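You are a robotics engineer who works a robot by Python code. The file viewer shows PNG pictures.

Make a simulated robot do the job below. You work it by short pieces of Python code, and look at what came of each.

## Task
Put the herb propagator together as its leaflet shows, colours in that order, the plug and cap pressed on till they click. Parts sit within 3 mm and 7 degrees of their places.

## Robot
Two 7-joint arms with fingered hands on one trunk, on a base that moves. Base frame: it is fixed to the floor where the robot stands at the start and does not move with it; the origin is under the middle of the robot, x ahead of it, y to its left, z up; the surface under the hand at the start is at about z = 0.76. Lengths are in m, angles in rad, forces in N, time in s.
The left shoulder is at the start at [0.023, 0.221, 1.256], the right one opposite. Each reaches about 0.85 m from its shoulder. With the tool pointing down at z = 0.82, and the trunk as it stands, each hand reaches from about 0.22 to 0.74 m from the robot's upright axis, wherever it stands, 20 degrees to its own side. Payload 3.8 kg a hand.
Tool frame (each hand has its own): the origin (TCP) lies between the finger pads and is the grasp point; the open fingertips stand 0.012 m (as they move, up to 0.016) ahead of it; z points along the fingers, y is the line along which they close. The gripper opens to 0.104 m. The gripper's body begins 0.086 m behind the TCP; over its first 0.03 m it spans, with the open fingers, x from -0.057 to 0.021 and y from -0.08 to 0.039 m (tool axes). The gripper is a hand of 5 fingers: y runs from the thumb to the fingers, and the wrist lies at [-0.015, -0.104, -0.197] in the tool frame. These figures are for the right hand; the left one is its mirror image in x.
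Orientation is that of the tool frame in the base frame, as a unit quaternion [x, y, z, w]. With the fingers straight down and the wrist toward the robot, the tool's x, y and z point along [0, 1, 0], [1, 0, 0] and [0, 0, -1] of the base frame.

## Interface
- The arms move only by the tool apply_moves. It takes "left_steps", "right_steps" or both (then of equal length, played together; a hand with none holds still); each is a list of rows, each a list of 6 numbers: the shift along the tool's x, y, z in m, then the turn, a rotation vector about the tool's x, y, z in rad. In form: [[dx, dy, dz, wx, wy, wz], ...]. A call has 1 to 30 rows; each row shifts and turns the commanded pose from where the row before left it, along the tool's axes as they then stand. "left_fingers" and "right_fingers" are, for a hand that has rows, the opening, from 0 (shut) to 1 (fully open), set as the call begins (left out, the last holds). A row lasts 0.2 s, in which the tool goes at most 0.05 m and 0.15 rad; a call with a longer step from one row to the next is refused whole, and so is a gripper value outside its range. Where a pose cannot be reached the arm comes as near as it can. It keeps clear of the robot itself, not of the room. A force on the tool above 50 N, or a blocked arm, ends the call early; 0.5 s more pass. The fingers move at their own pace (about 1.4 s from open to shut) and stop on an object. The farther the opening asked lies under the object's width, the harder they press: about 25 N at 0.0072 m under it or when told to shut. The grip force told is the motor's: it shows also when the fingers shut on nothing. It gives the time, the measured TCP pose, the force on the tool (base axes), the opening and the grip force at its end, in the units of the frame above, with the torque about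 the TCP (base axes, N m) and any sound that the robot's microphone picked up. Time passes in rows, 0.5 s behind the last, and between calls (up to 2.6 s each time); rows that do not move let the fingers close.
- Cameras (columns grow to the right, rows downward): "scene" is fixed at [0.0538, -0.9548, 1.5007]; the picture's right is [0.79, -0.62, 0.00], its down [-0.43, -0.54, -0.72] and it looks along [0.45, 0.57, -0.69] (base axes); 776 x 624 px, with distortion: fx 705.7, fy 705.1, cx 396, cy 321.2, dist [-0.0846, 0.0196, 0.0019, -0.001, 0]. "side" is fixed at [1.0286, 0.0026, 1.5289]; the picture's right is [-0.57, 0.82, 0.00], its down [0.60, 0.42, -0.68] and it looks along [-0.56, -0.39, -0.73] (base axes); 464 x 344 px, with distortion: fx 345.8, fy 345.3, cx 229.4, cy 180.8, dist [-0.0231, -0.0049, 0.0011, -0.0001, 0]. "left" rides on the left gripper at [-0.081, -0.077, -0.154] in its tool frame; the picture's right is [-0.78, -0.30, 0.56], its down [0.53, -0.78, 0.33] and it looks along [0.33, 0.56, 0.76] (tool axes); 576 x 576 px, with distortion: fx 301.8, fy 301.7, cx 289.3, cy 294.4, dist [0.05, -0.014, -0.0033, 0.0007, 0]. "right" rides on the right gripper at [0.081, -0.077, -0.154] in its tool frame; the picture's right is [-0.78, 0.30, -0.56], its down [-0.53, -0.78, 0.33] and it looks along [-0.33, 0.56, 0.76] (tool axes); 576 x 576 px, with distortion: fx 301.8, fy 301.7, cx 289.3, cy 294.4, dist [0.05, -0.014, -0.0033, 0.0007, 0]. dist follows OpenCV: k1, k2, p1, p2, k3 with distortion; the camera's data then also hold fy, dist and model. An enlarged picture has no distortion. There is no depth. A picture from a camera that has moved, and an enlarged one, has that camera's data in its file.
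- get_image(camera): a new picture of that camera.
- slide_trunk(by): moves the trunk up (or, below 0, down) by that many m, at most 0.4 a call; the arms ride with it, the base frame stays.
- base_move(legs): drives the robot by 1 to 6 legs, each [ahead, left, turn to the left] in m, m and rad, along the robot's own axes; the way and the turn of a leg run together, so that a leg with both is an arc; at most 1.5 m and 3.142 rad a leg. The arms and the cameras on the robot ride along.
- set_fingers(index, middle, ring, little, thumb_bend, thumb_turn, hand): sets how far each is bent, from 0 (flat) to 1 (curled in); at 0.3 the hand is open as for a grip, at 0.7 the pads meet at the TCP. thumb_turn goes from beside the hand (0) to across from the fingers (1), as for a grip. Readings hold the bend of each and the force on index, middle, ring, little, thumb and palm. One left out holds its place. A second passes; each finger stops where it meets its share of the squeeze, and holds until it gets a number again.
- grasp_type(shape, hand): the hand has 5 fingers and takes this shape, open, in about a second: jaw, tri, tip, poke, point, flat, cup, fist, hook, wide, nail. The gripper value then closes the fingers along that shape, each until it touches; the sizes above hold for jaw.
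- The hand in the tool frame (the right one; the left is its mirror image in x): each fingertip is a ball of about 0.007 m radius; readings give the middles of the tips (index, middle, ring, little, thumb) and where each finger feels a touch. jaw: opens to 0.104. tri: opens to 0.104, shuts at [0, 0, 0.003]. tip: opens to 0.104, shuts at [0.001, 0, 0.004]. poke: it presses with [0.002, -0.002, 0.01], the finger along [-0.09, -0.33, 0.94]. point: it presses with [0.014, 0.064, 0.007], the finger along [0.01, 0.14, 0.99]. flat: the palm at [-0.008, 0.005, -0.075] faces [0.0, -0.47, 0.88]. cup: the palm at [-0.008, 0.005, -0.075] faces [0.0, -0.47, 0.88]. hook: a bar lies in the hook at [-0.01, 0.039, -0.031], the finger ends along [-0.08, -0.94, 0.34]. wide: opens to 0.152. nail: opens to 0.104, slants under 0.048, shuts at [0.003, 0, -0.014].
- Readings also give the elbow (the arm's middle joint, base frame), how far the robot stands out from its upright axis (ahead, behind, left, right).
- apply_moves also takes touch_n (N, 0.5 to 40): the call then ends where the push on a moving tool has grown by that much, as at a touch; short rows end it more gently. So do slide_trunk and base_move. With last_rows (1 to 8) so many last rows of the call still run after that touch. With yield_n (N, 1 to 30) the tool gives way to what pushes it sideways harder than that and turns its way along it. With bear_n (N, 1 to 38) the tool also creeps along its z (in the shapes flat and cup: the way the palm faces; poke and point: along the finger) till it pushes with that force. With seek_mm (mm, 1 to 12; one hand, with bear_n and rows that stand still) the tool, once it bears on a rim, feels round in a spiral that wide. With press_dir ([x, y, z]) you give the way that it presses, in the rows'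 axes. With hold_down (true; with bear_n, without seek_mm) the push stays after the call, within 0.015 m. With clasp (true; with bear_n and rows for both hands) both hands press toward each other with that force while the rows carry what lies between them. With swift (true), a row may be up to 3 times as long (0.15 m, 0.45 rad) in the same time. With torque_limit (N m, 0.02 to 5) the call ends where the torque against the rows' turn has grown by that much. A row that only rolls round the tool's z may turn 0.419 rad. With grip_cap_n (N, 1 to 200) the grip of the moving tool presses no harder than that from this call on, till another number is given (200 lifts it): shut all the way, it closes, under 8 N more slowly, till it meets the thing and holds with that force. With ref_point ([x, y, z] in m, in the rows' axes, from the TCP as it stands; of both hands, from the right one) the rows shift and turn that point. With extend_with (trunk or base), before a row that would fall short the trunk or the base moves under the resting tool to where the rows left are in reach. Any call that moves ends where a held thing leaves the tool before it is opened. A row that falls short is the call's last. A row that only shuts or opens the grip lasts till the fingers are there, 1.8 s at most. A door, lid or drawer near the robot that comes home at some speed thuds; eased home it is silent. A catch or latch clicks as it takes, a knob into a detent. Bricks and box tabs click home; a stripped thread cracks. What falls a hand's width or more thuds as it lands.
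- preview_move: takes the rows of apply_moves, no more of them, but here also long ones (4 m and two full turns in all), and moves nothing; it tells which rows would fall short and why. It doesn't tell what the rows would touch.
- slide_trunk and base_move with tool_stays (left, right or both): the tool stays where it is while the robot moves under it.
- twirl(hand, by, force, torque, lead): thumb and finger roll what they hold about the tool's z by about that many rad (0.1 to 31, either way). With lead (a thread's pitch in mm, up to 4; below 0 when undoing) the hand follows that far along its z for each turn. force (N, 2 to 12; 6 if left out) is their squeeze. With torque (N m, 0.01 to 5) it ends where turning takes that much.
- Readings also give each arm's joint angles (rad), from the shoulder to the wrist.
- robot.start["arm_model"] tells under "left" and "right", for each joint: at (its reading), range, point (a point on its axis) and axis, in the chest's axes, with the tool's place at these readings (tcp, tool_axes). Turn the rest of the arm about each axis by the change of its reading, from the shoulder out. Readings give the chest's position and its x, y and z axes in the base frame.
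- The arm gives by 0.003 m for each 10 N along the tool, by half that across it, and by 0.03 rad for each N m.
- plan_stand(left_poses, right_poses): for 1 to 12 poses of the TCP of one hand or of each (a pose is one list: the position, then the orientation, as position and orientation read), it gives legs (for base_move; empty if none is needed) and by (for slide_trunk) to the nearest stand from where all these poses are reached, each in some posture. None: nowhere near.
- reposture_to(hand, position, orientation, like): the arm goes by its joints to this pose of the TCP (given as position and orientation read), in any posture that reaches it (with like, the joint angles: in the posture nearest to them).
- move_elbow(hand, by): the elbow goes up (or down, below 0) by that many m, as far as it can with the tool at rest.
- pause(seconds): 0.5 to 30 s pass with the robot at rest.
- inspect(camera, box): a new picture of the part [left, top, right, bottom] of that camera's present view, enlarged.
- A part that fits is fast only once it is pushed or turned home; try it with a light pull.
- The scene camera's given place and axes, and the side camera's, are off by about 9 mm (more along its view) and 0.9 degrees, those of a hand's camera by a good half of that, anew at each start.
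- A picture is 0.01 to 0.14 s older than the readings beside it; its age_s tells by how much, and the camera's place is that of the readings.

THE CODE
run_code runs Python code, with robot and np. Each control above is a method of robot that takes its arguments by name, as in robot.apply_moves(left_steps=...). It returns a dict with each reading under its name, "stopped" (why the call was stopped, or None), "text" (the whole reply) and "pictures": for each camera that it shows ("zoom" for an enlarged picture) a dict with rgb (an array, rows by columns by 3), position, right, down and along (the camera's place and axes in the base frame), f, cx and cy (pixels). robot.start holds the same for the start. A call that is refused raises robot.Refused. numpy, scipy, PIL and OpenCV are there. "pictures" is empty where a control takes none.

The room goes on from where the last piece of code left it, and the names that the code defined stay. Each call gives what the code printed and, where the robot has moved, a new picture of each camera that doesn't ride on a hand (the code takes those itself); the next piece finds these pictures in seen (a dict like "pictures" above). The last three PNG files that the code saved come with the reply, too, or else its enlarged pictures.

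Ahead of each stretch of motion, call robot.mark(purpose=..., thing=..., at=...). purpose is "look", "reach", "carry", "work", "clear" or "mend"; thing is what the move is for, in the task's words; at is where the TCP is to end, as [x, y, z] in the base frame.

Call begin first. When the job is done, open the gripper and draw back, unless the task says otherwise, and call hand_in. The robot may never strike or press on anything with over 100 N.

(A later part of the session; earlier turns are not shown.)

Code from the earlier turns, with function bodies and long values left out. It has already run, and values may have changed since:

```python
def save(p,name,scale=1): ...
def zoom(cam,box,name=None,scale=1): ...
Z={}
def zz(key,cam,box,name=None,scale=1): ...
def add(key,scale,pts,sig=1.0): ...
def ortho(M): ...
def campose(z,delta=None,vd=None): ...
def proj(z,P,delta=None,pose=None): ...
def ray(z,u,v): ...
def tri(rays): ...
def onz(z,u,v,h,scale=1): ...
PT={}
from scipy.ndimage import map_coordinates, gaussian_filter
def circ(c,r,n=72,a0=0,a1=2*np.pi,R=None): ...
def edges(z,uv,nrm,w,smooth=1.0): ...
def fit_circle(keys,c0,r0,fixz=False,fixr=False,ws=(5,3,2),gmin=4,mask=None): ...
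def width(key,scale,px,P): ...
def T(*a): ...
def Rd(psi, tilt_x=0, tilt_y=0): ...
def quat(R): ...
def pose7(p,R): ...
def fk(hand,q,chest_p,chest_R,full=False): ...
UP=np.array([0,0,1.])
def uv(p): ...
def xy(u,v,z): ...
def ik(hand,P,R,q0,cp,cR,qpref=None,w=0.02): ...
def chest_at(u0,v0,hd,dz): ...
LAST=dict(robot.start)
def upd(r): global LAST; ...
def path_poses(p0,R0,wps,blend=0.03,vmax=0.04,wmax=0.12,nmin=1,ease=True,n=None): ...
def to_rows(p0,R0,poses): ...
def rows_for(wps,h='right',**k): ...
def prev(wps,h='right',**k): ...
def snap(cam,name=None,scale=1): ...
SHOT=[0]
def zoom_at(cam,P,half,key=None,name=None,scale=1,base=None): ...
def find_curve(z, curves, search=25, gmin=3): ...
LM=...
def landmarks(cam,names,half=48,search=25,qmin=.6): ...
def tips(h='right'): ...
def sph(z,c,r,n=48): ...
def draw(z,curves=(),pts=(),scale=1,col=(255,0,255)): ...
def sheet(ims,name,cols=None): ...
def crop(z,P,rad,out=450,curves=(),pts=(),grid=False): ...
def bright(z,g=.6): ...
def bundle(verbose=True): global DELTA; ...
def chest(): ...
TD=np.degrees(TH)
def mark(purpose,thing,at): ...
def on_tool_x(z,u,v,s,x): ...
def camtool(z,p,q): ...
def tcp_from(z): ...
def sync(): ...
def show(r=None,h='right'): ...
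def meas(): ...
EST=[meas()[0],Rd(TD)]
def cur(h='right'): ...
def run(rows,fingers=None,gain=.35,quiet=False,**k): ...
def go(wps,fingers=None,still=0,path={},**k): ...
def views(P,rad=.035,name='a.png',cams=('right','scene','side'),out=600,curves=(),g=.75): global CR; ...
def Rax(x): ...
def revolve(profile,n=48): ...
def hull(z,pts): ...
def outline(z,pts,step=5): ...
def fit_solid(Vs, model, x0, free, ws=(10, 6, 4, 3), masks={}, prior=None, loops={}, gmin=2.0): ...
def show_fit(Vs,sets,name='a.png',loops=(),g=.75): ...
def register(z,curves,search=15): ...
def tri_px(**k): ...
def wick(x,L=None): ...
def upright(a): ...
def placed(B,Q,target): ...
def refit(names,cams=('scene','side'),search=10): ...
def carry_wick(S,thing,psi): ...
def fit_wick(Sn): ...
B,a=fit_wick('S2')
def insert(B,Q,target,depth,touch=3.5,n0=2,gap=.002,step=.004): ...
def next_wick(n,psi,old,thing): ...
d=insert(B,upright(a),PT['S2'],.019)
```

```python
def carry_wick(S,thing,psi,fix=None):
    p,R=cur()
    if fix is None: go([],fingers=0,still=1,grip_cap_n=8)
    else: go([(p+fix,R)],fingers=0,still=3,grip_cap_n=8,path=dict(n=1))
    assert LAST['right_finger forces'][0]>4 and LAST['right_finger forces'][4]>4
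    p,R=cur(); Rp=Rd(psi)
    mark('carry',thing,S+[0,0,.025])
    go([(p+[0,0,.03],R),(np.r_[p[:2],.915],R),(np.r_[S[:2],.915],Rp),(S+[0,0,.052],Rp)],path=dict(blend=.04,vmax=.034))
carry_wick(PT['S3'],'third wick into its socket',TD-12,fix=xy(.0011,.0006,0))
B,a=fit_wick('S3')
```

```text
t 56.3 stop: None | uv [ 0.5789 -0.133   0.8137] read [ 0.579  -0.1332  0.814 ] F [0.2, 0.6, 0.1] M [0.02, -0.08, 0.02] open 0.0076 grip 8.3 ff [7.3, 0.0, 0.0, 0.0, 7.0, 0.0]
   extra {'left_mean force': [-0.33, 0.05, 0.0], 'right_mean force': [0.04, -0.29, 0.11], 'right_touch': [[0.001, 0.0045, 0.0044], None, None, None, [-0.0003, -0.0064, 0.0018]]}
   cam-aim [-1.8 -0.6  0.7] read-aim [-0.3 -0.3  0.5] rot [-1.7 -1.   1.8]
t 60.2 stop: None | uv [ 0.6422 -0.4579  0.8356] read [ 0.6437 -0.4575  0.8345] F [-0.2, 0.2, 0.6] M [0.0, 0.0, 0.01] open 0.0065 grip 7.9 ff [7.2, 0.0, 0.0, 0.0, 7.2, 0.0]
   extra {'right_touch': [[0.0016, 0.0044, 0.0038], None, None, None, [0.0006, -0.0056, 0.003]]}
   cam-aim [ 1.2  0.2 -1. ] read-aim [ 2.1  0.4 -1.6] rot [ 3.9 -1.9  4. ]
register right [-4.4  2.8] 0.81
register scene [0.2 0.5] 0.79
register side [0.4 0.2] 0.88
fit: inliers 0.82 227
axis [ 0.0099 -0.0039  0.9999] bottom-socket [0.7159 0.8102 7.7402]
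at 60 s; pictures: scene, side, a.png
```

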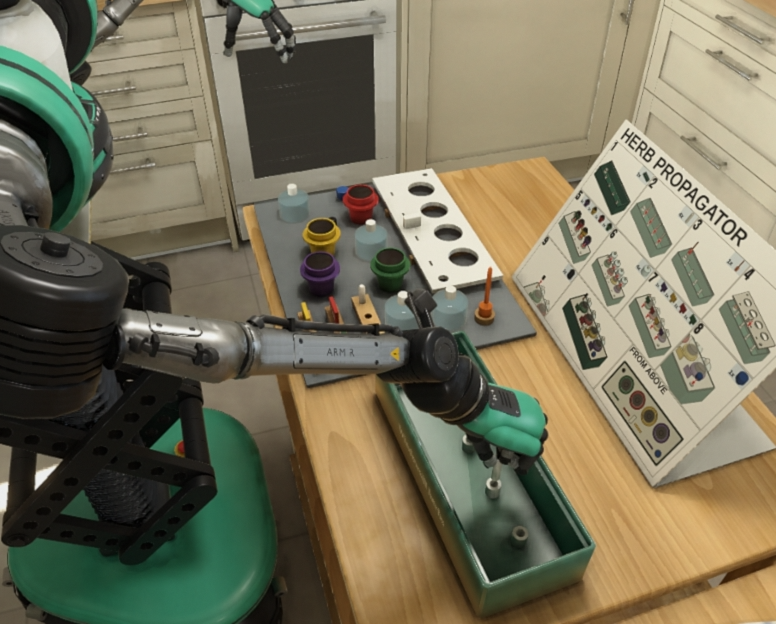

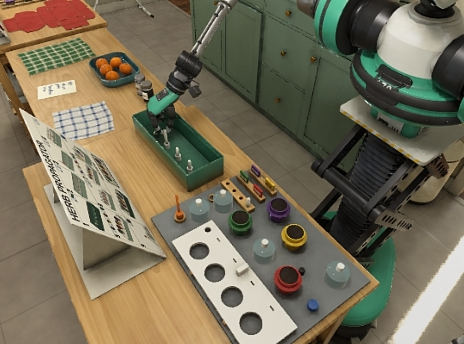

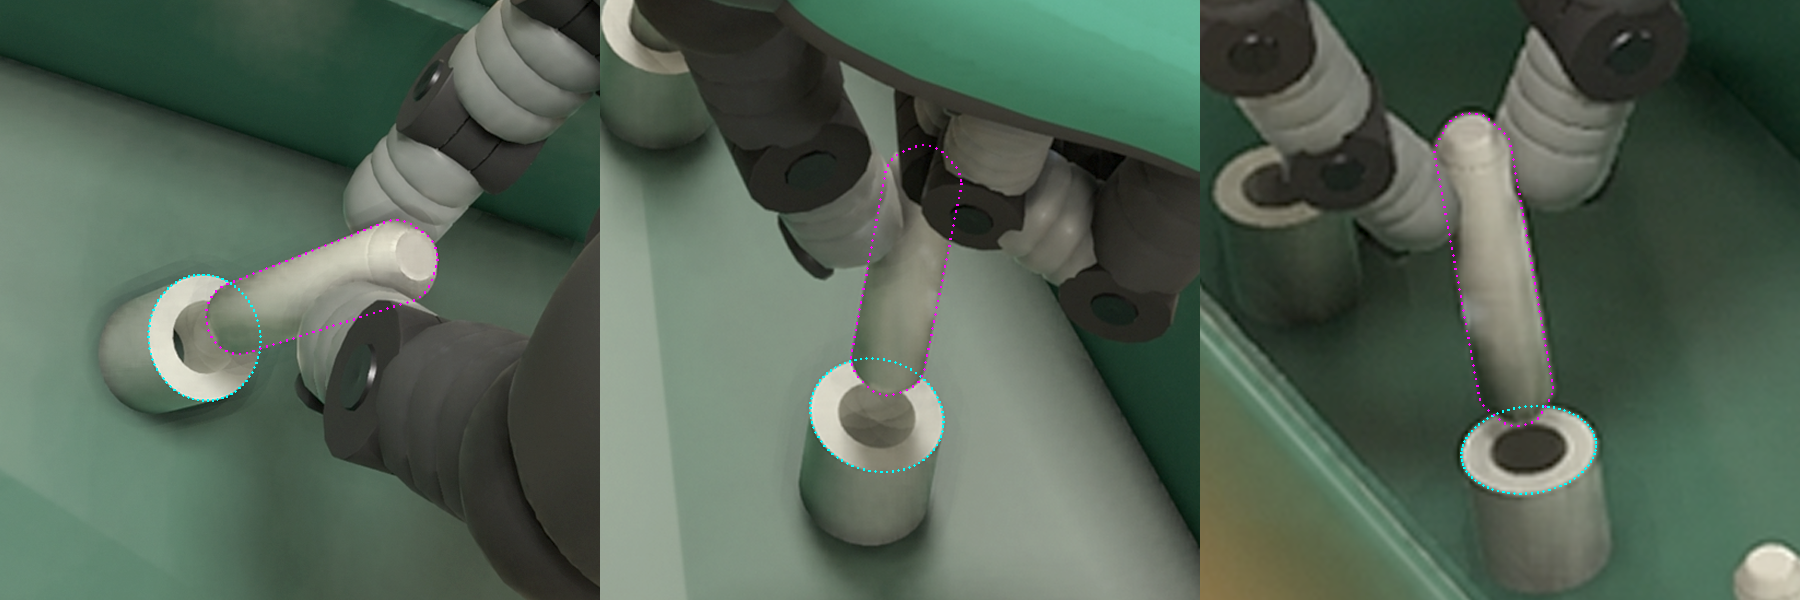

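```python
d=insert(B,upright(a),PT['S3'],.0185)
PT['W1']=PT['W1']+xy(.001,.0006,0)
if d>.015: next_wick('W1',TD+5,'third wick','fourth wick')
PT['W1']=PT['W1']-xy(.001,.0006,0)
```

```text
t 62.3 stop: None | uv [ 0.641  -0.4584  0.8092] read [ 0.6423 -0.4578  0.8081] F [-0.6, -0.6, 0.9] M [-0.02, -0.02, 0.01] open 0.0064 grip 8.4 ff [7.3, 0.0, 0.0, 0.1, 7.2, 0.0]
   extra {'right_touch': [[0.001, 0.0031, 0.0039], None, None, None, [0.0015, -0.0051, 0.003]]}
   cam-aim [-1.6 -0.3  0.4] read-aim [ 1.3  0.8 -1.3] rot [4.9 0.3 2.6]
depth in 18.6
t 67.7 stop: None | uv [ 0.5791 -0.0994  0.8233] read [ 0.5788 -0.0994  0.8221] F [-0.6, -1.4, 3.4] M [-0.02, -0.1, 0.02] open 0.0168 grip 0.0 ff [4.3, 0.0, 0.0, 0.0, 0.0, 0.0]
   extra {'right_touch': [[0.0029, 0.0189, 0.0081], None, None, None, None], 'right hand out of reach, approached as far as the arm can': 'row 17 (row 17: joint 1, 2 at its end (1 is at the shoulder); short by 0.008 m and 0.0 rad)'}
   cam-aim [ 0.1 -0.3 11.3] read-aim [-0.7 -0.3  8.9] rot [ 6.7 -8.3  1. ]
at 68 s; pictures: scene, side, a.png
```

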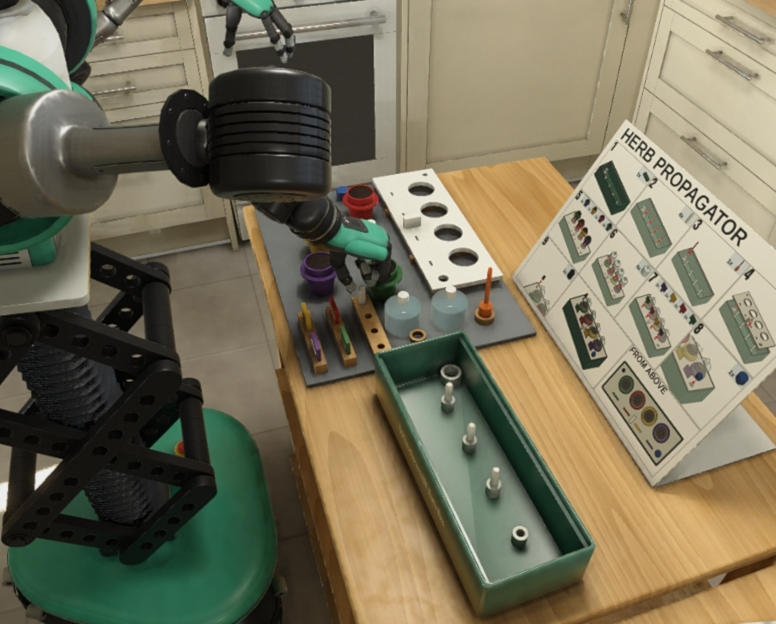

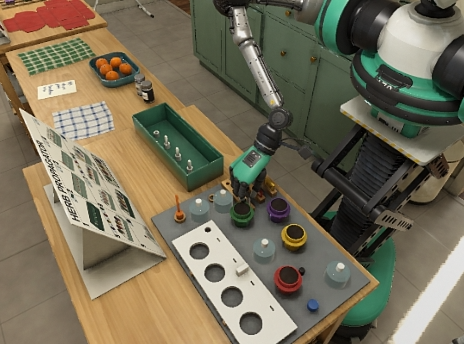

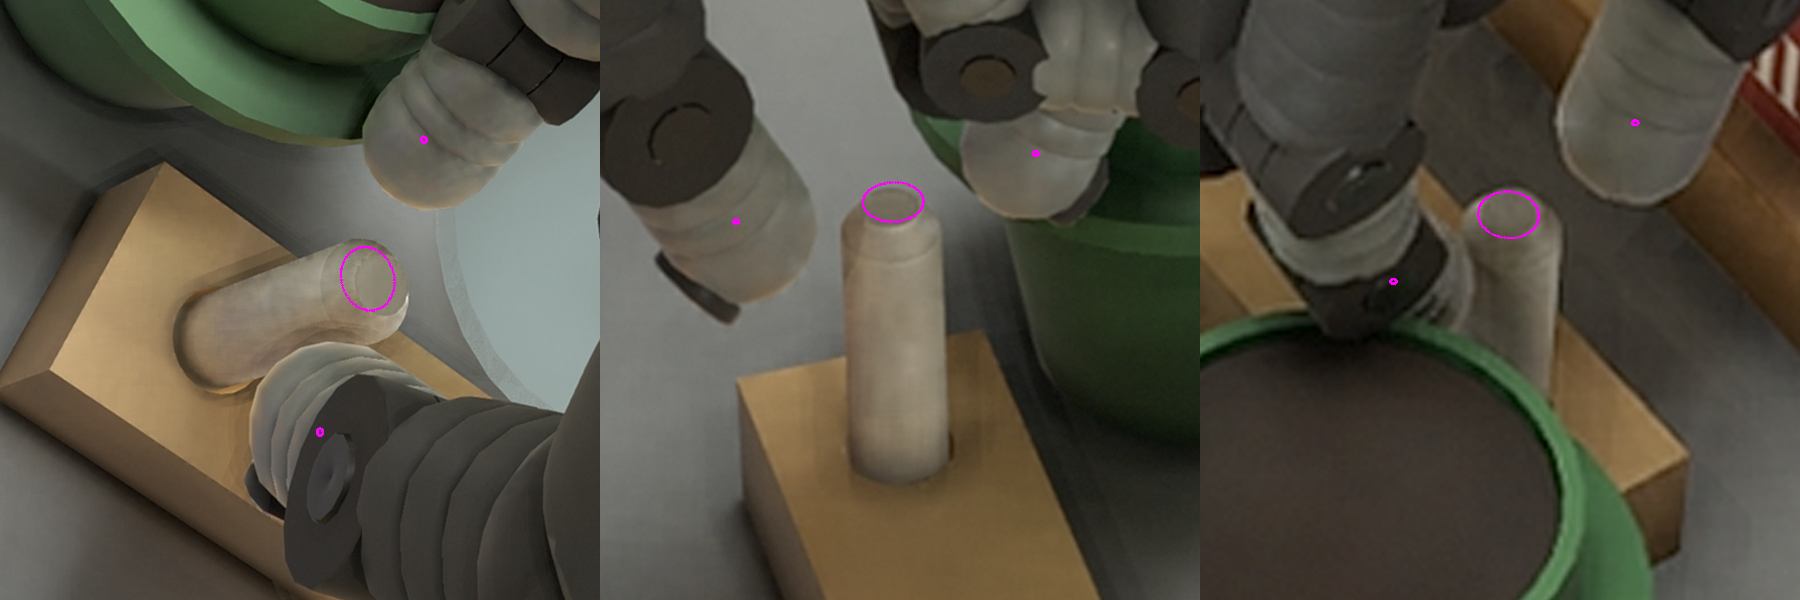

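```python
print(LAST['text'][-1800:])
z1=zoom_at('scene',PT['potG']+xy(-.02,-.02,-.01),80,name='a.png',scale=1.3)
z2=zoom_at('side',PT['potG']+xy(-.02,-.02,-.01),50,name='b.png',scale=2.2)
b=snap('right','c.png',1.7)
```

```text
t: 67.7
left_position: [0.6528, 0.2348, 0.9602]
left_orientation: [0.942, 0.335, -0.001, 0.002]
left_contact_force: [0.2, -0.6, 0.2]
left_moment: [0.01, 0.01, 0.0]
left_opening: 0.104
left_grip_force: 0.0
left_shape: jaw
left_bend: [0.3, 0.3, 0.3, 0.3, 0.3, 0.97]
left_finger forces: [0.0, 0.1, 0.1, 0.0, 0.0, 0.0]
left_fingertips: [[-0.0062, 0.058, 0.0034], [0.0106, 0.059, 0.0035], [0.0281, 0.0596, -0.0002], [0.0429, 0.0567, -0.0198], [0.0003, -0.0587, 0.0022]]
left_joint angles: [-0.129, 0.836, 0.763, 1.953, 1.363, -1.62, -0.576]
left_elbow: [0.316, 0.3513, 0.9932]
right_position: [0.5073, -0.2958, 0.8221]
right_orientation: [0.796, 0.605, 0.006, 0.002]
right_contact_force: [-0.6, -1.4, 3.4]
right_moment: [-0.02, -0.1, 0.02]
right_opening: 0.0168
right_grip_force: 0.0
right_shape: tip
right_bend: [0.64, 0.93, 0.95, 0.96, 0.64, 1.0]
right_finger forces: [4.3, 0.0, 0.0, 0.0, 0.0, 0.0]
right_fingertips: [[0.0003, 0.0152, 0.0039], [-0.0087, -0.0041, -0.0461], [-0.025, -0.007, -0.0561], [-0.0356, -0.0084, -0.0619], [0.0007, -0.0163, 0.0025]]
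right_touch: [[0.0029, 0.0189, 0.0081], -, -, -, -]
right_joint angles: [-1.161, 2.562, 0.745, 2.176, 0.583, -0.986, 1.962]
right_elbow: [0.2842, -0.5064, 1.2287]
right hand out of reach, approached as far as the arm can: row 17 (row 17: joint 1, 2 at its end (1 is at the shoulder); short by 0.008 m and 0.0 rad)
right joints allow a turn about the tool's z of: [0.0, -0.873]
trunk travel left (down, up): [-0.25, 0.206]
robot x, y, heading: [0.1375, -0.0596, -0.361]
stands out: [0.473, 0.365, 0.577, 0.434]
chest position: [0.139, -0.0639, 1.1779]
chest axes: [[0.9297, -0.351, -0.1117], [0.3532, 0.9355, -0.0001], [0.1046, -0.0394, 0.9937]]
at 68 s; pictures: a.png, b.png, c.png
```

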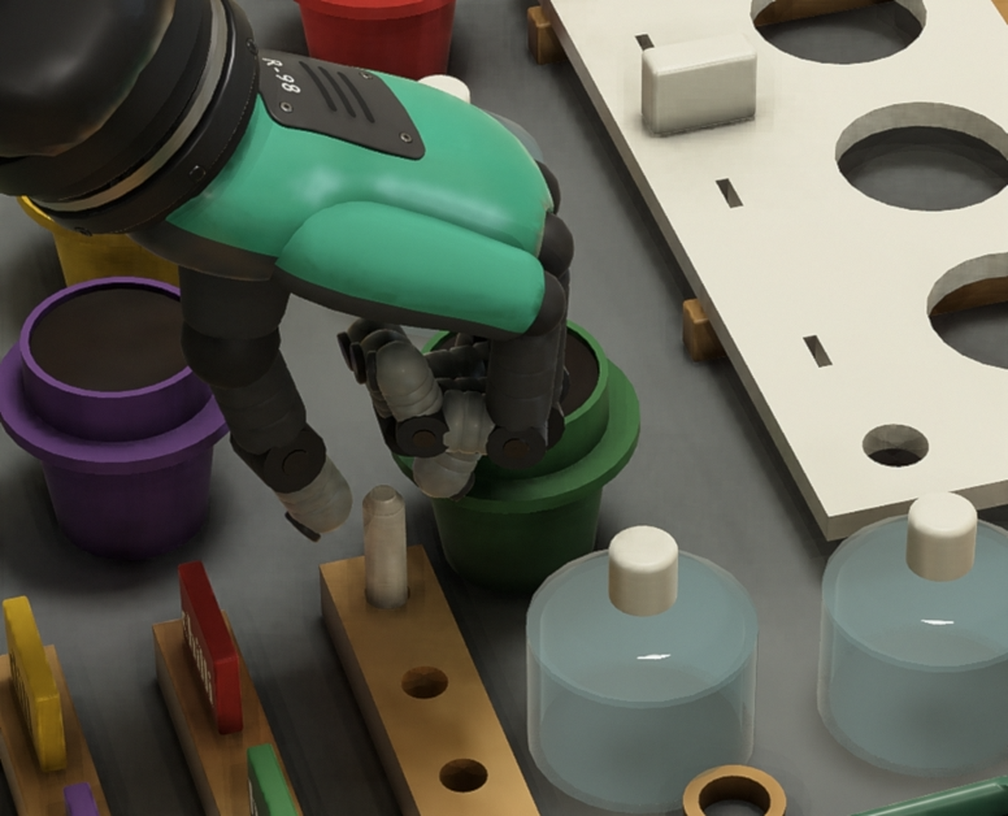

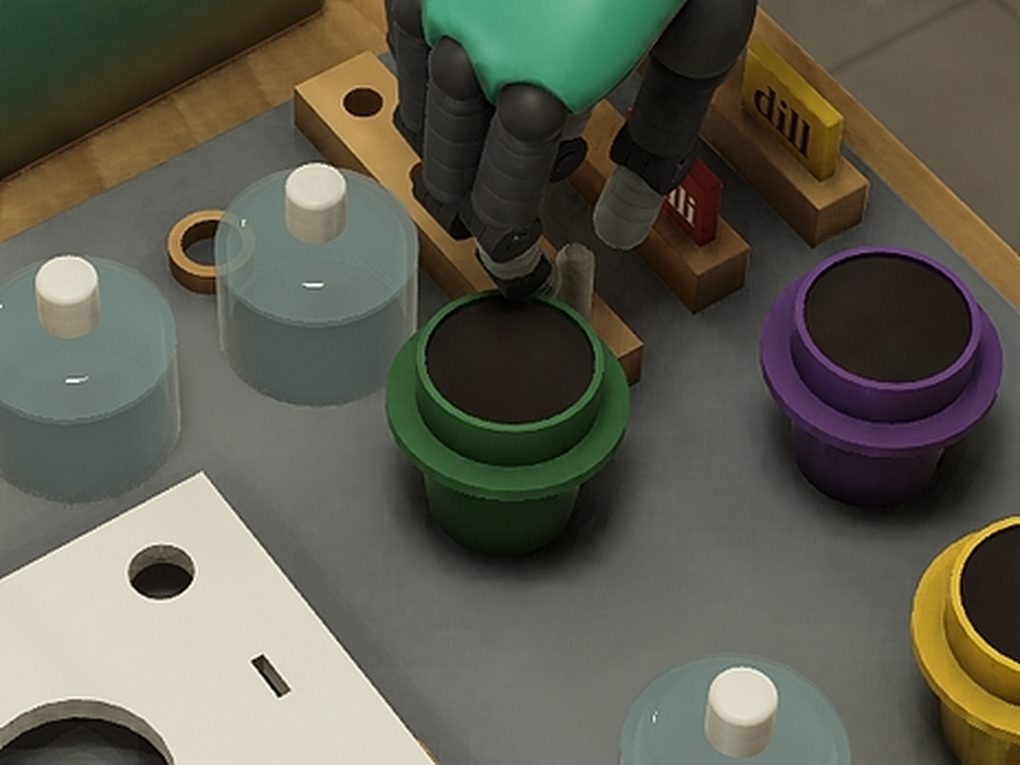

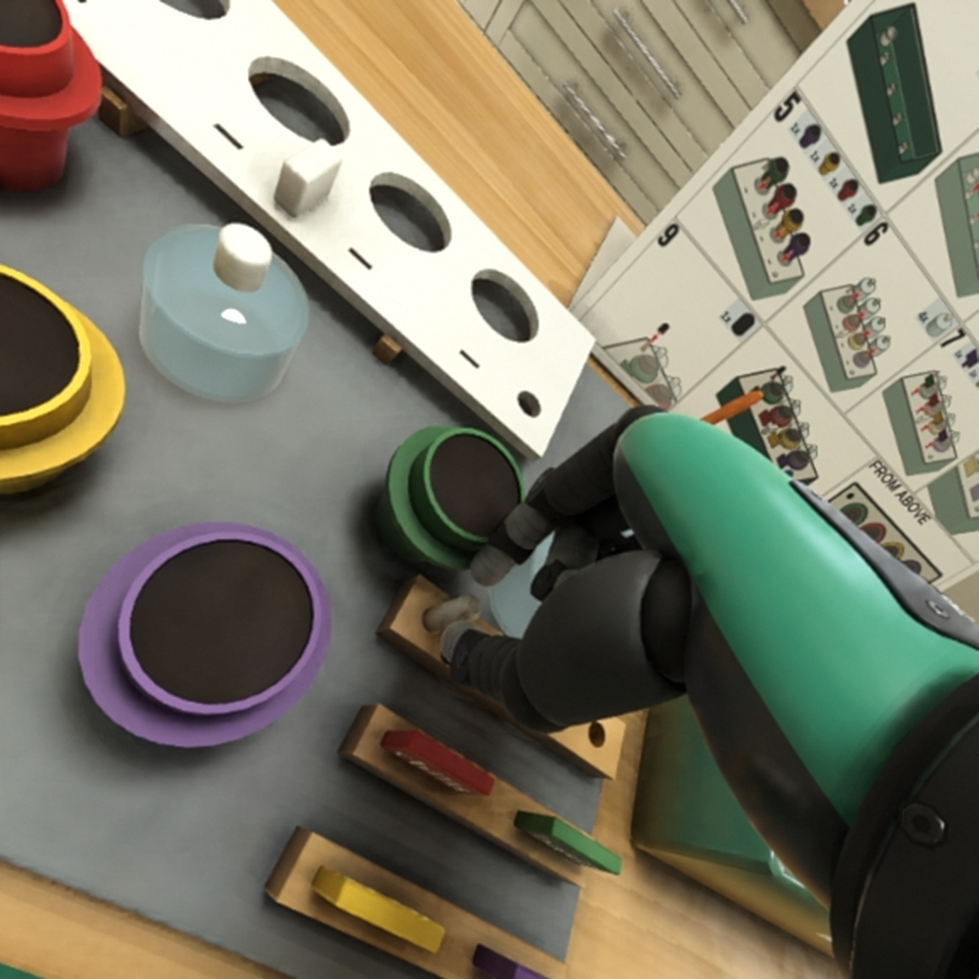

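```python
g=tri([ray(z2,510/2.2-.5,357/2.2-.5),ray(b,470/1.7-.5,486/1.7-.5)]); print('green pot',uv(g),'was',uv(PT['potG']))
p,R=cur()
prev([(p+[0,0,.04],R),(p+xy(0,-.03,.13),Rd(TD-15))])
cc=chest()
def branch_path(P,R_,qa,qb,n=11):
    return [fk('right',qa+(qb-qa)*t,*cc,True) for t in np.linspace(0,1,n)]
for P in (xy(.58,-.13,.95),xy(.60,-.25,.95),xy(.60,-.35,.95)):
    qa,e,el=ik('right',P,Rd(TD-15),np.array(LAST['right_joint angles']),*cc); print(uv(P),'now-branch',qa.round(2),round(e,4),uv(el).round(2))
    for qg in ([0.8,1.0,-0.9,2.2,0.6,-1.3,1.2],[0.3,1.3,-0.3,2.2,0.6,-1.3,1.2]):
        qb,e,el=ik('right',P,Rd(TD-15),np.array(qg),*cc); pp=np.array([uv(f[0]) for f in branch_path(P,None,qa,qb)])
        print('    ->',qb.round(2),uv(el).round(2),'min',pp.min(0).round(3),'max',pp.max(0).round(3))
```

```text
green pot [ 0.6169 -0.0749  0.8258] was [ 0.6365 -0.0555  0.8257]
7 every row is in reach
right fingertips at the last pose, as now bent (base frame): [[0.51, -0.334, 0.947], [0.49, -0.33, 0.998], [0.479, -0.341, 1.007], [0.471, -0.35, 1.013], [0.485, -0.316, 0.948]]
[ 0.58 -0.13  0.95] now-branch [-0.88  2.43  0.92  2.31  1.07 -1.26  1.94] 0.0 [ 0.4  -0.4   1.29]
    -> [ 0.99  0.75 -0.99  2.31  0.55 -1.88  1.37] [ 0.38 -0.41  1.04] min [ 0.561 -0.414  0.917] max [ 0.611 -0.13   0.998]
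    -> [ 0.8   0.63 -0.81  2.31  0.39 -1.96  1.21] [ 0.36 -0.39  0.99] min [ 0.558 -0.422  0.909] max [ 0.612 -0.13   0.996]
[ 0.6  -0.25  0.95] now-branch [-0.76  1.99  0.74  2.31  0.97 -1.16  1.55] 0.0 [ 0.31 -0.49  1.25]
    -> [ 0.87  1.18 -0.8   2.31  0.75 -1.54  1.21] [ 0.3  -0.49  1.09] min [ 0.58  -0.372  0.941] max [ 0.601 -0.25   0.964]
    -> [ 0.61  1.02 -0.5   2.31  0.64 -1.65  1.07] [ 0.29 -0.47  1.04] min [ 0.578 -0.379  0.938] max [ 0.601 -0.25   0.964]
[ 0.6  -0.35  0.95] now-branch [-0.93  1.59  0.95  2.25  0.95 -1.15  1.1 ] 0.0 [ 0.23 -0.52  1.17]
    -> [ 0.86  1.55 -0.83  2.25  0.94 -1.17  1.09] [ 0.22 -0.52  1.17] min [ 0.598 -0.357  0.95 ] max [ 0.6   -0.35   0.951]
    -> [ 0.28  1.5  -0.24  2.25  0.93 -1.21  1.06] [ 0.22 -0.52  1.15] min [ 0.597 -0.362  0.95 ] max [ 0.6   -0.35   0.951]
at 68 s; pictures: scene, side
```

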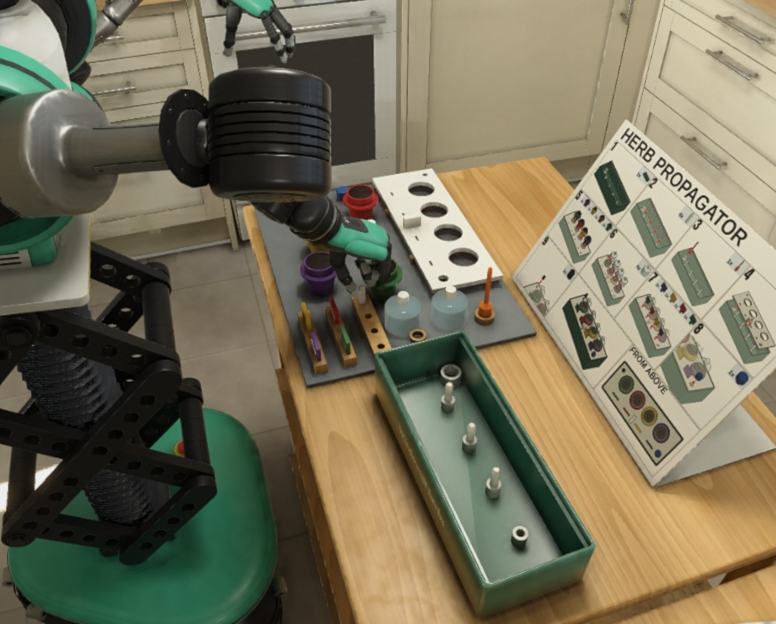

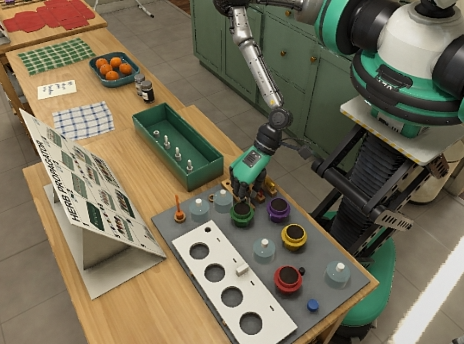

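```python
p,R=cur()
mark('mend','fourth wick: hand off the green pot, elbow down',xy(.59,-.25,.945))
go([(p+[0,0,.05],R),(p+xy(0,-.02,.11),Rd(TD)),(xy(.59,-.25,.945),Rd(TD-15))],path=dict(vmax=.025,blend=.04))
qa=np.array(LAST['right_joint angles']); print(qa); cc=chest()
for P,ps in ((xy(.58,-.13,.93),-40),(xy(.58,-.2,.94),-30),(xy(.59,-.25,.945),-15)):
    qb,e,el=ik('right',P,Rd(TD+ps),np.array([0.85,1.0,-0.85,2.2,0.6,-1.3,1.2]),*cc); pp=np.array([uv(f[0]) for f in branch_path(P,None,qa,qb)])
    print('    ->',qb.round(2),uv(el).round(2),'min',pp.min(0).round(3),'max',pp.max(0).round(3))
```

```text
t 70.5 stop: None | uv [ 0.5902 -0.2507  0.9445] read [ 0.5909 -0.2519  0.9429] F [0.0, 0.5, 0.2] M [0.01, -0.01, -0.02] open 0.0156 grip 0.1 ff [0.1, 0.0, 0.0, 0.0, 0.0, 0.0]
   cam-aim [ 0.5 -2.4 -0.6] read-aim [ 0.9 -1.9 -2.1] rot [0.7 7.6 6.8]
[-0.628  2.046  0.565  2.337  0.969 -1.089  1.604]
    -> [ 1.35  0.69 -1.4   2.18  0.75 -2.    1.99] [ 0.42 -0.4   1.1 ] min [ 0.562 -0.381  0.885] max [ 0.592 -0.13   0.948]
    -> [ 0.9   0.9  -0.91  2.33  0.55 -1.92  1.51] [ 0.35 -0.45  1.05] min [ 0.563 -0.38   0.913] max [ 0.592 -0.2    0.952]
    -> [ 0.85  1.21 -0.81  2.35  0.74 -1.53  1.24] [ 0.29 -0.5   1.1 ] min [ 0.575 -0.363  0.937] max [ 0.593 -0.25   0.957]
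at 71 s; pictures: scene, side
```

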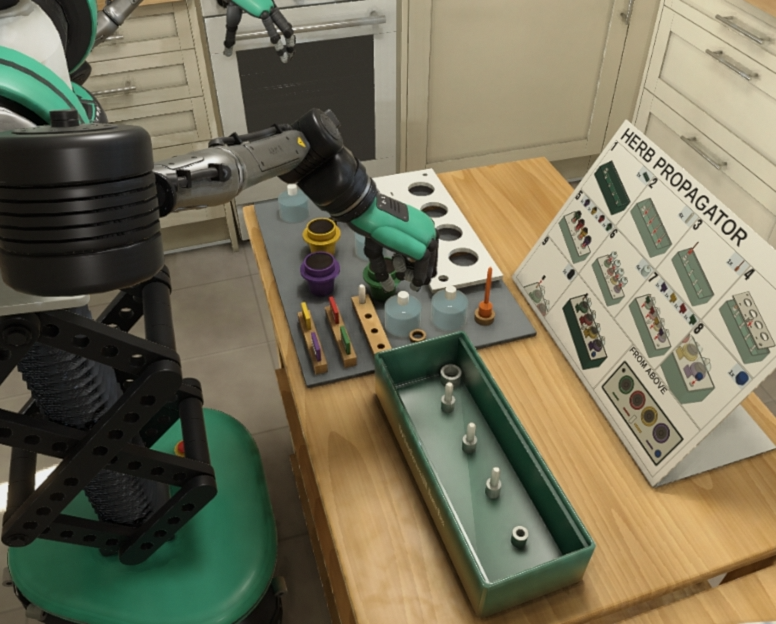

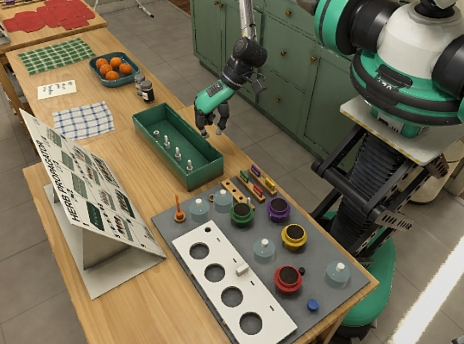

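```python
def repost(P,R,like):
    r=upd(robot.reposture_to(hand='right',position=[float(a) for a in P],orientation=[float(a) for a in quat(R)],like=[float(a) for a in like])); SHOT[0]+=1; sync()
    pm,Rm=meas(); EST[:]=[(pm+P)/2,R]; show(r); print(r['right_joint angles'],uv(np.array(r['right_elbow']))); return r
P=xy(.585,-.23,.94); Rq=Rd(TD-20)
qb,e,el=ik('right',P,Rq,np.array([0.85,1.0,-0.85,2.2,0.6,-1.3,1.2]),*cc)
repost(P,Rq,qb)
for ps in(-30,-40,-50):
    for z_ in (.86,.813): print(ps,z_,ik('right',np.r_[PT['W1'][:2],z_],Rd(TD+ps),qb,*cc)[:2])
Vs={c:zoom_at(c,xy(.617,-.075,.82),h) for c,h in (('scene',64.7),('side',38.7))}
Z['tmp1'],Z['tmp2']=Vs['scene'],Vs['side']
g=fit_circle(['tmp1','tmp2'],xy(.617,-.075,.8258),.0235,ws=(8,4,2)); print(g,uv(g[0]))
sheet([draw(crop(z,g[0],.06,600),[circ(g[0],g[1])]) for z in Vs.values()],'a.png')
```

```text
t 73.6 stop: None | uv [ 0.5851 -0.2296  0.9403] read [ 0.5853 -0.229   0.9392] F [0.8, -0.6, 0.1] M [0.02, 0.01, 0.02] open 0.0156 grip 0.0 ff [0.0, 0.0, 0.1, 0.0, 0.0, 0.0]
[0.831, 1.08, -0.808, 2.36, 0.644, -1.681, 1.326] [ 0.3107 -0.4817  1.0707]
-30 0.86 (array([ 0.8753,  0.5696, -1.1664,  2.1229,  0.2829, -1.9375,  1.6435]), np.float64(1.4190464302532161e-05))
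-30 0.813 (array([ 0.8002,  0.5706, -1.2078,  2.0511,  0.1977, -1.8339,  1.6628]), np.float64(1.4701516480279684e-05))
-40 0.86 (array([ 1.0637,  0.5547, -1.3367,  2.0641,  0.4529, -1.9971,  1.9297]), np.float64(3.371067101950282e-05))
-40 0.813 (array([ 0.8051,  0.5035, -1.2001,  1.9935,  0.1958, -1.9474,  1.7905]), np.float64(1.6123064449797365e-05))
-50 0.86 (array([ 1.2836,  0.5208, -1.5349,  1.9976,  0.6939, -1.9971,  2.2332]), np.float64(4.176496449434616e-05))
-50 0.813 (array([ 1.0072,  0.4917, -1.3836,  1.9281,  0.4172, -1.9971,  2.0936]), np.float64(3.6968323799852954e-05))
(array([ 0.5532, -0.2853,  0.8248]), np.float64(0.022462045893493165), np.float64(0.33724044802275455), 75) [ 0.6181 -0.0735  0.8248]
at 74 s; pictures: scene, side, a.png
```

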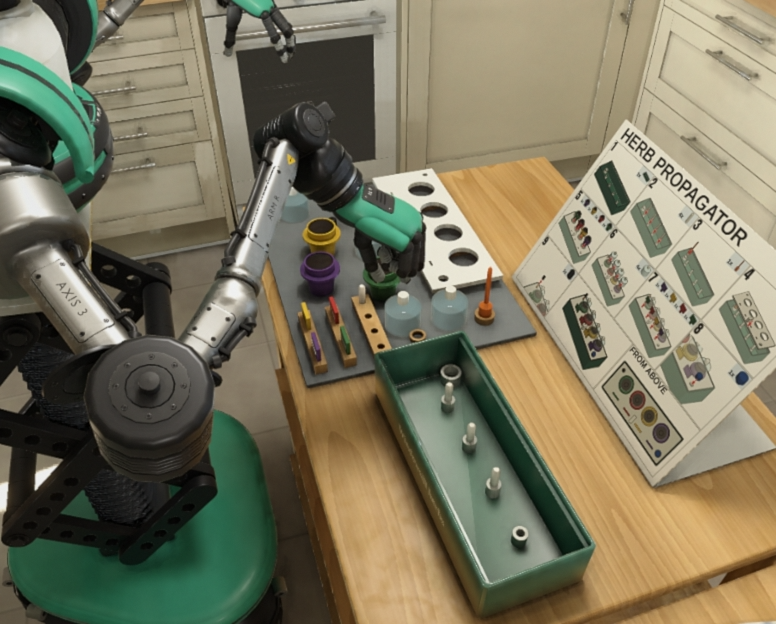

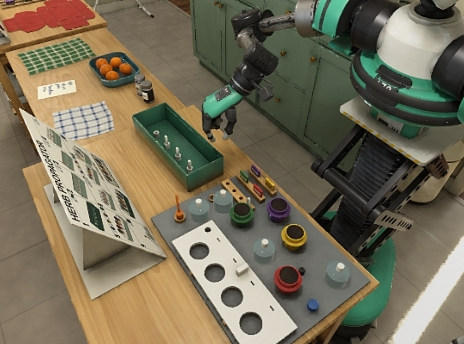

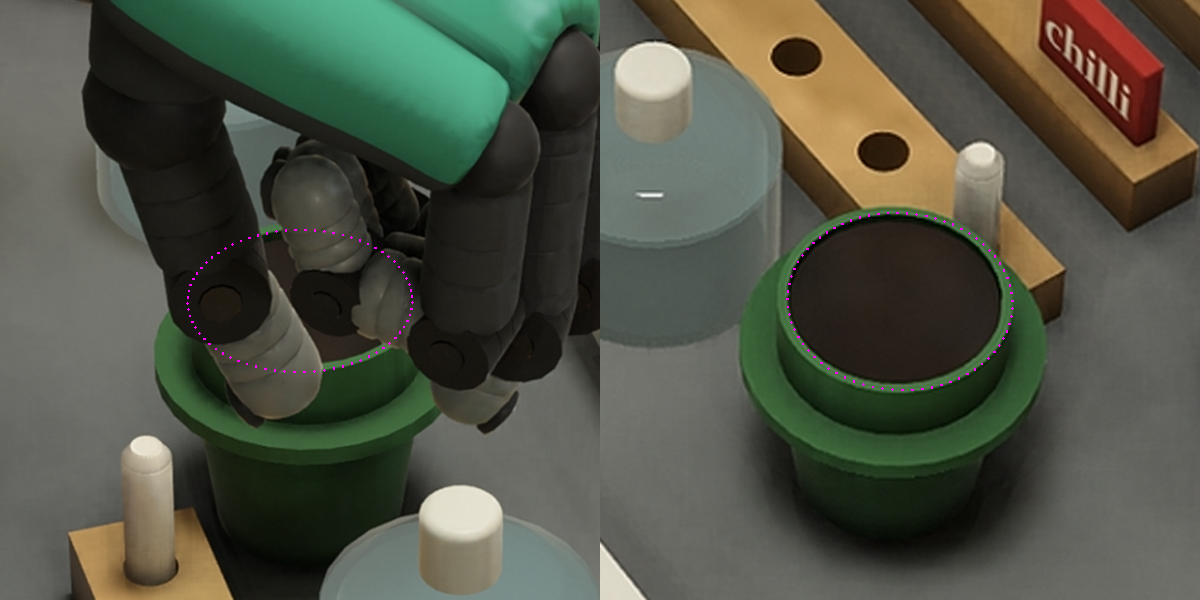

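```python
Rg=Rd(TD-33); g=PT['W1']+[0,0,-.004]+Rg@[0,.0003,0]
wp=[(g+xy(0,-.015,.07),Rg),(g+[0,0,.025],Rg)]
r=prev(wp,blend=.04,vmax=.025)
assert 'every row' in r['text']
mark('reach','fourth wick',g)
go(wp,path=dict(blend=.04,vmax=.025)); print(LAST['right_joint angles'])
tp=tips(); views(g+[0,0,.005],.04,curves=[circ(PT['W1'],.003)]+[circ(tp[i],.0003) for i in(0,4)]);
```

```text
9 every row is in reach
right fingertips at the last pose, as now bent (base frame): [[0.516, -0.309, 0.834], [0.497, -0.299, 0.886], [0.482, -0.306, 0.895], [0.473, -0.311, 0.901], [0.497, -0.284, 0.836]]
t 75.9 stop: None | uv [ 0.5782 -0.0998  0.8395] read [ 0.5779 -0.0995  0.8391] F [0.3, -0.5, 0.1] M [-0.01, -0.01, -0.03] open 0.0156 grip 0.1 ff [0.0, 0.0, 0.1, 0.1, 0.1, 0.0]
   cam-aim [-0.3  0.1  1.8] read-aim [-0.4  0.4 -0.1] rot [ 0.  -1.2  2.2]
[0.824, 0.546, -1.166, 2.08, 0.223, -1.93, 1.672]
at 76 s; pictures: scene, side, a.png
```

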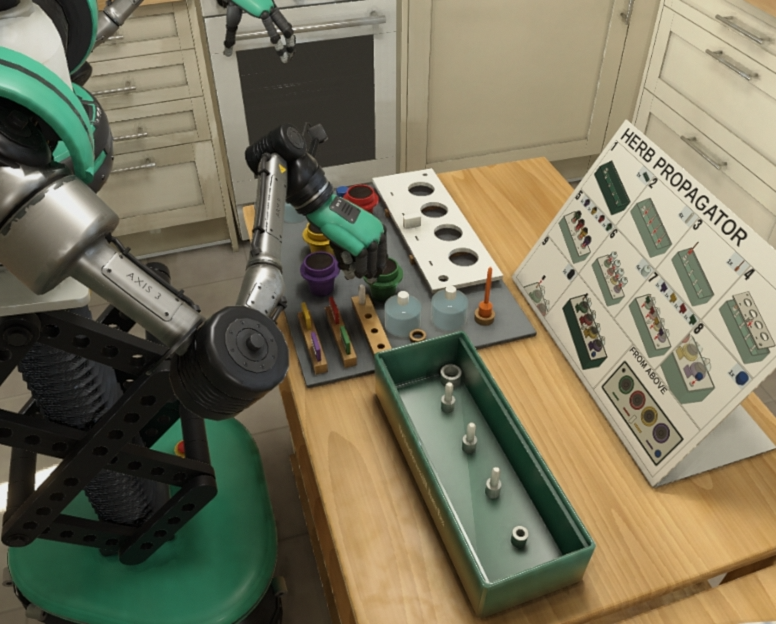

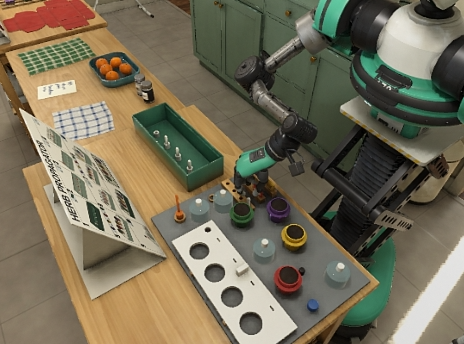

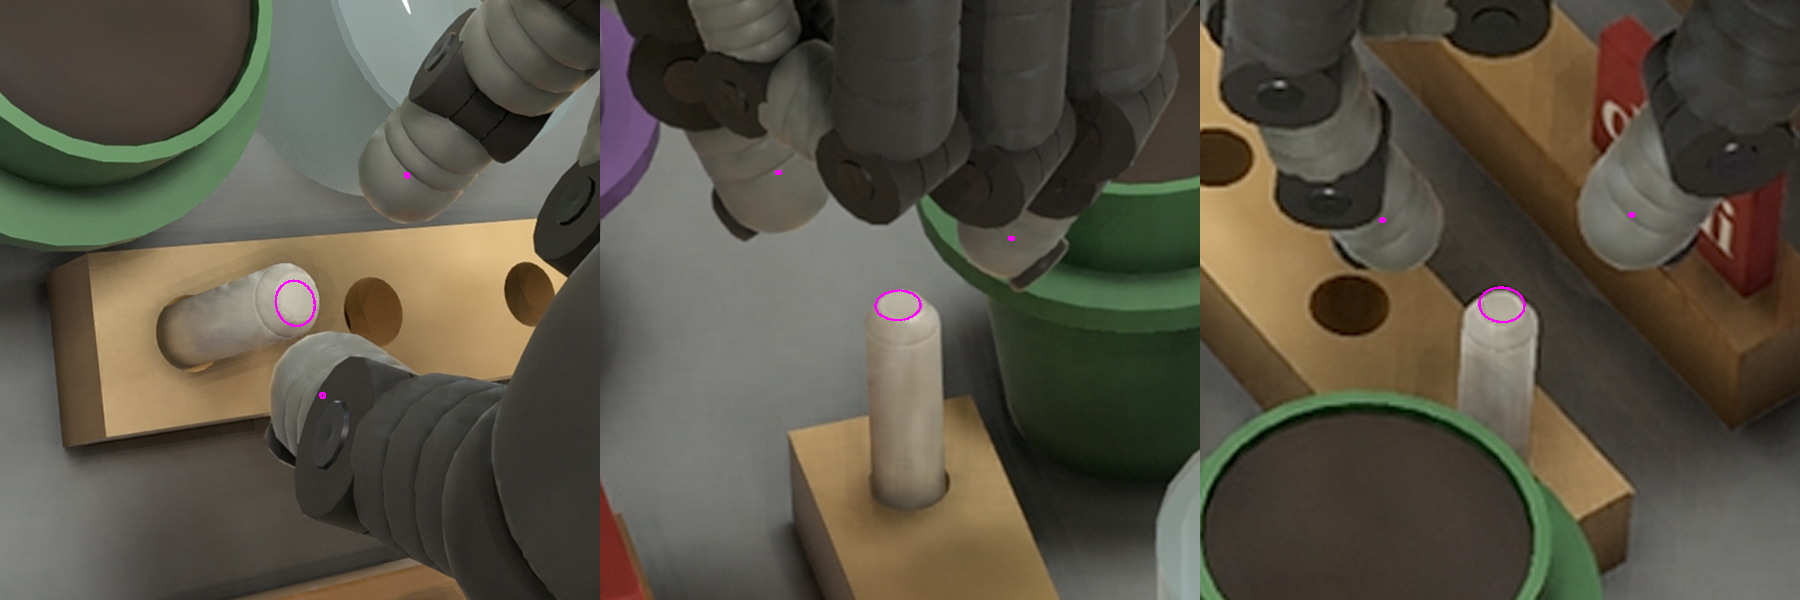

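```python
def go(wps,fingers=None,still=0,path={},check=True,**k):
    rows=rows_for(wps,'right',**path) if wps else []
    if check and len(rows)>4:
        t=robot.preview_move(right_steps=rows)['text']
        if 'every row is in reach' not in t: raise RuntimeError(t)
    r=run(rows+[[0.]*6]*still,fingers,**k)
    if len(rows)>4 and not k.get('quiet'): print('   q',r['right_joint angles'])
    return r
go([(g+xy(.0004,.0003,-.0005),Rg)],path=dict(vmax=.014))
def carry_wick(S,thing,psi):
    go([],fingers=0,still=1,grip_cap_n=8)
    assert LAST['right_finger forces'][0]>4 and LAST['right_finger forces'][4]>4
    p,R=cur(); Rp=Rd(psi)
    mark('carry',thing,S+[0,0,.025])
    go([(p+[0,0,.03],R),(np.r_[p[:2],.91],Rd(TD-26)),(np.r_[S[:2],.91],Rp),(S+[0,0,.053],Rp)],path=dict(blend=.035,vmax=.032))
carry_wick(PT['S4'],'fourth wick into its socket',TD-10)
B,a=fit_wick('S4')
```

```text
t 77.0 stop: None | uv [ 0.5788 -0.0995  0.8138] read [ 0.5793 -0.1002  0.8134] F [0.1, 0.5, -0.1] M [-0.01, 0.0, 0.02] open 0.0156 grip 0.2 ff [0.0, 0.0, 0.1, 0.0, 0.0, 0.0]
   cam-aim [-0.4  1.4  0.6] read-aim [ 0.5 -0.6 -0.3] rot [-0.3 -0.5  4.3]
t 78.3 stop: None | uv [ 0.5788 -0.0995  0.8138] read [ 0.5792 -0.1004  0.8134] F [0.5, 0.4, 0.4] M [-0.01, -0.01, -0.02] open 0.004 grip 7.7 ff [7.9, 0.1, 0.0, 0.1, 7.6, 0.1]
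   extra {'left_mean force': [0.14, 0.25, -0.01], 'right_mean force': [-0.16, -0.1, 0.07], 'right_touch': [[0.0012, 0.0044, 0.0041], None, None, None, [0.0001, -0.0062, 0.0032]]}
   cam-aim [-0.5  0.9  0.5] read-aim [ 0.5 -0.9 -0.4] rot [ 0.4 -0.   2.1]
t 83.0 stop: None | uv [ 0.6441 -0.5285  0.8368] read [ 0.6425 -0.5297  0.8354] F [0.7, 0.7, -0.1] M [-0.02, 0.02, 0.0] open 0.0027 grip 8.0 ff [8.0, 0.1, 0.1, 0.0, 7.9, 0.0]
   extra {'right_touch': [[0.0012, 0.0044, 0.0045], None, None, None, [0.0005, -0.0058, 0.0031]]}
   cam-aim [-0.7 -0.7  0.5] read-aim [-2.1 -1.7 -1.6] rot [-1.7 -0.9 -0. ]
   q [0.557, 1.494, -0.789, 1.599, 1.216, -0.616, 0.431]
register right [ 4.8 -3.3] 0.79
register scene [ 0.4 -0.5] 0.79
register side [ 0.4 -0. ] 0.83
fit: inliers 0.82 169
axis [0.0415 0.0223 0.9989] bottom-socket [-2.9506 -0.5065  8.6259]
at 83 s; pictures: scene, side, a.png
```

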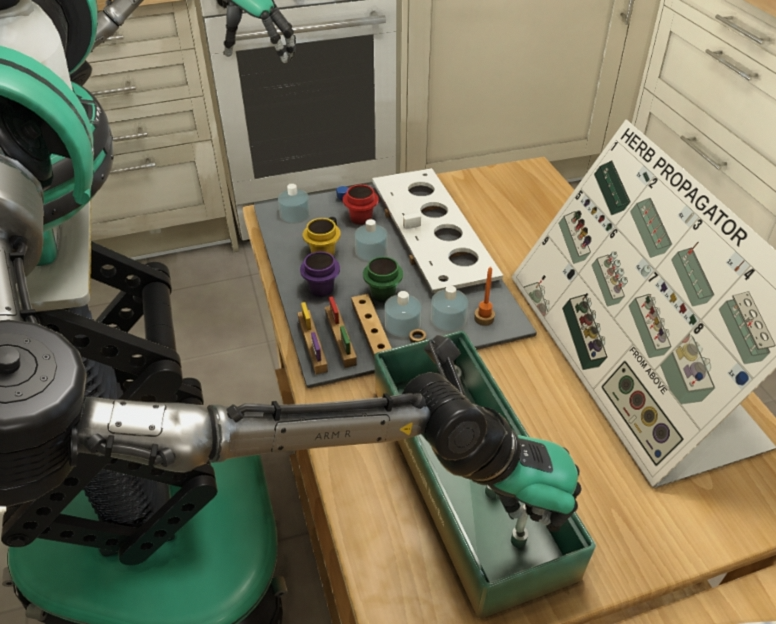

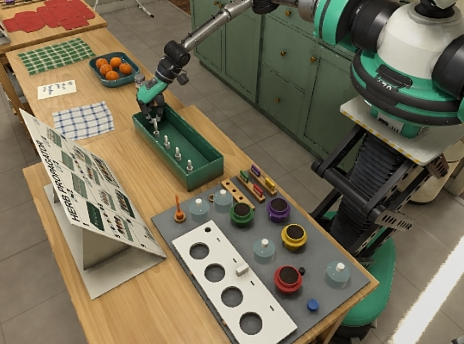

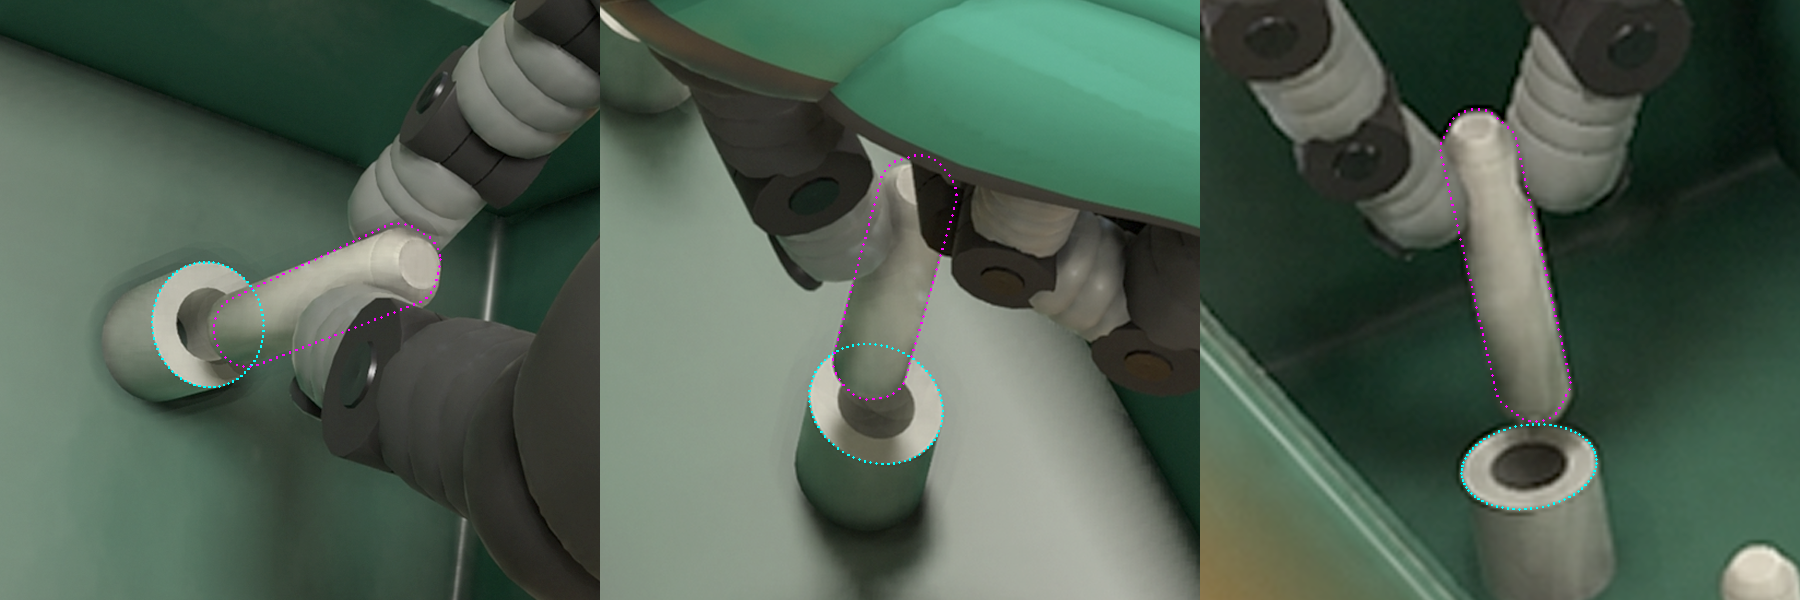

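```python
B=B+xy(-.0002,.0003,0)
d=insert(B,upright(a),PT['S4'],.0185,n0=3)
def floatm(x):
    Rr=Rax(x); L=x[6]
    return [revolve([(0,.0016),(-.005,.0034),(-L+.032,.0034)])@Rr.T+x[:3],revolve([(-L+.031,.0045),(-L+.026,.0101),(-L+.003,.0101),(-L,.008)])@Rr.T+x[:3]]
Fz={k:crop(Z[k],PT['Ftip']-[0,0,.048],.06,600) for k in('s_float','r_float','d_wick')}
x=np.r_[PT['Ftip'],0,0,0,.101]
x=fit_solid(Fz,lambda x:floatm(x)[:1],x,[0,1,2,3,4],ws=(5,3)); print(uv(x[:3]),uv(Rax(x)[:,2])); XF=x
show_fit(Fz,floatm(x))
print('leaflet corner',uv(onz(Z['r_float'],688,208,.765,2)),uv(onz(Z['r_float'],1150,830,.765,2)))
```

```text
t 85.3 stop: None | uv [ 0.6453 -0.5294  0.8098] read [ 0.6454 -0.5295  0.809 ] F [-0.5, 0.0, 0.7] M [0.02, 0.03, -0.03] open 0.0032 grip 7.8 ff [8.0, 0.0, 0.0, 0.0, 8.3, 0.1]
   extra {'right_touch': [[0.0003, 0.0039, 0.0035], None, None, None, [0.0014, -0.0061, 0.0037]]}
   cam-aim [-0.4 -0.3  1.1] read-aim [ 0.  -0.2 -0.7] rot [-1.5  1.7  1.2]
depth in 18.4
fit: inliers 0.87 327
[ 0.7489 -0.175   0.8722] [ 0.0009 -0.0002  1.    ]
leaflet corner [ 0.8392 -0.0909  0.765 ] [ 0.836  -0.2776  0.765 ]
at 85 s; pictures: scene, side, a.png
```

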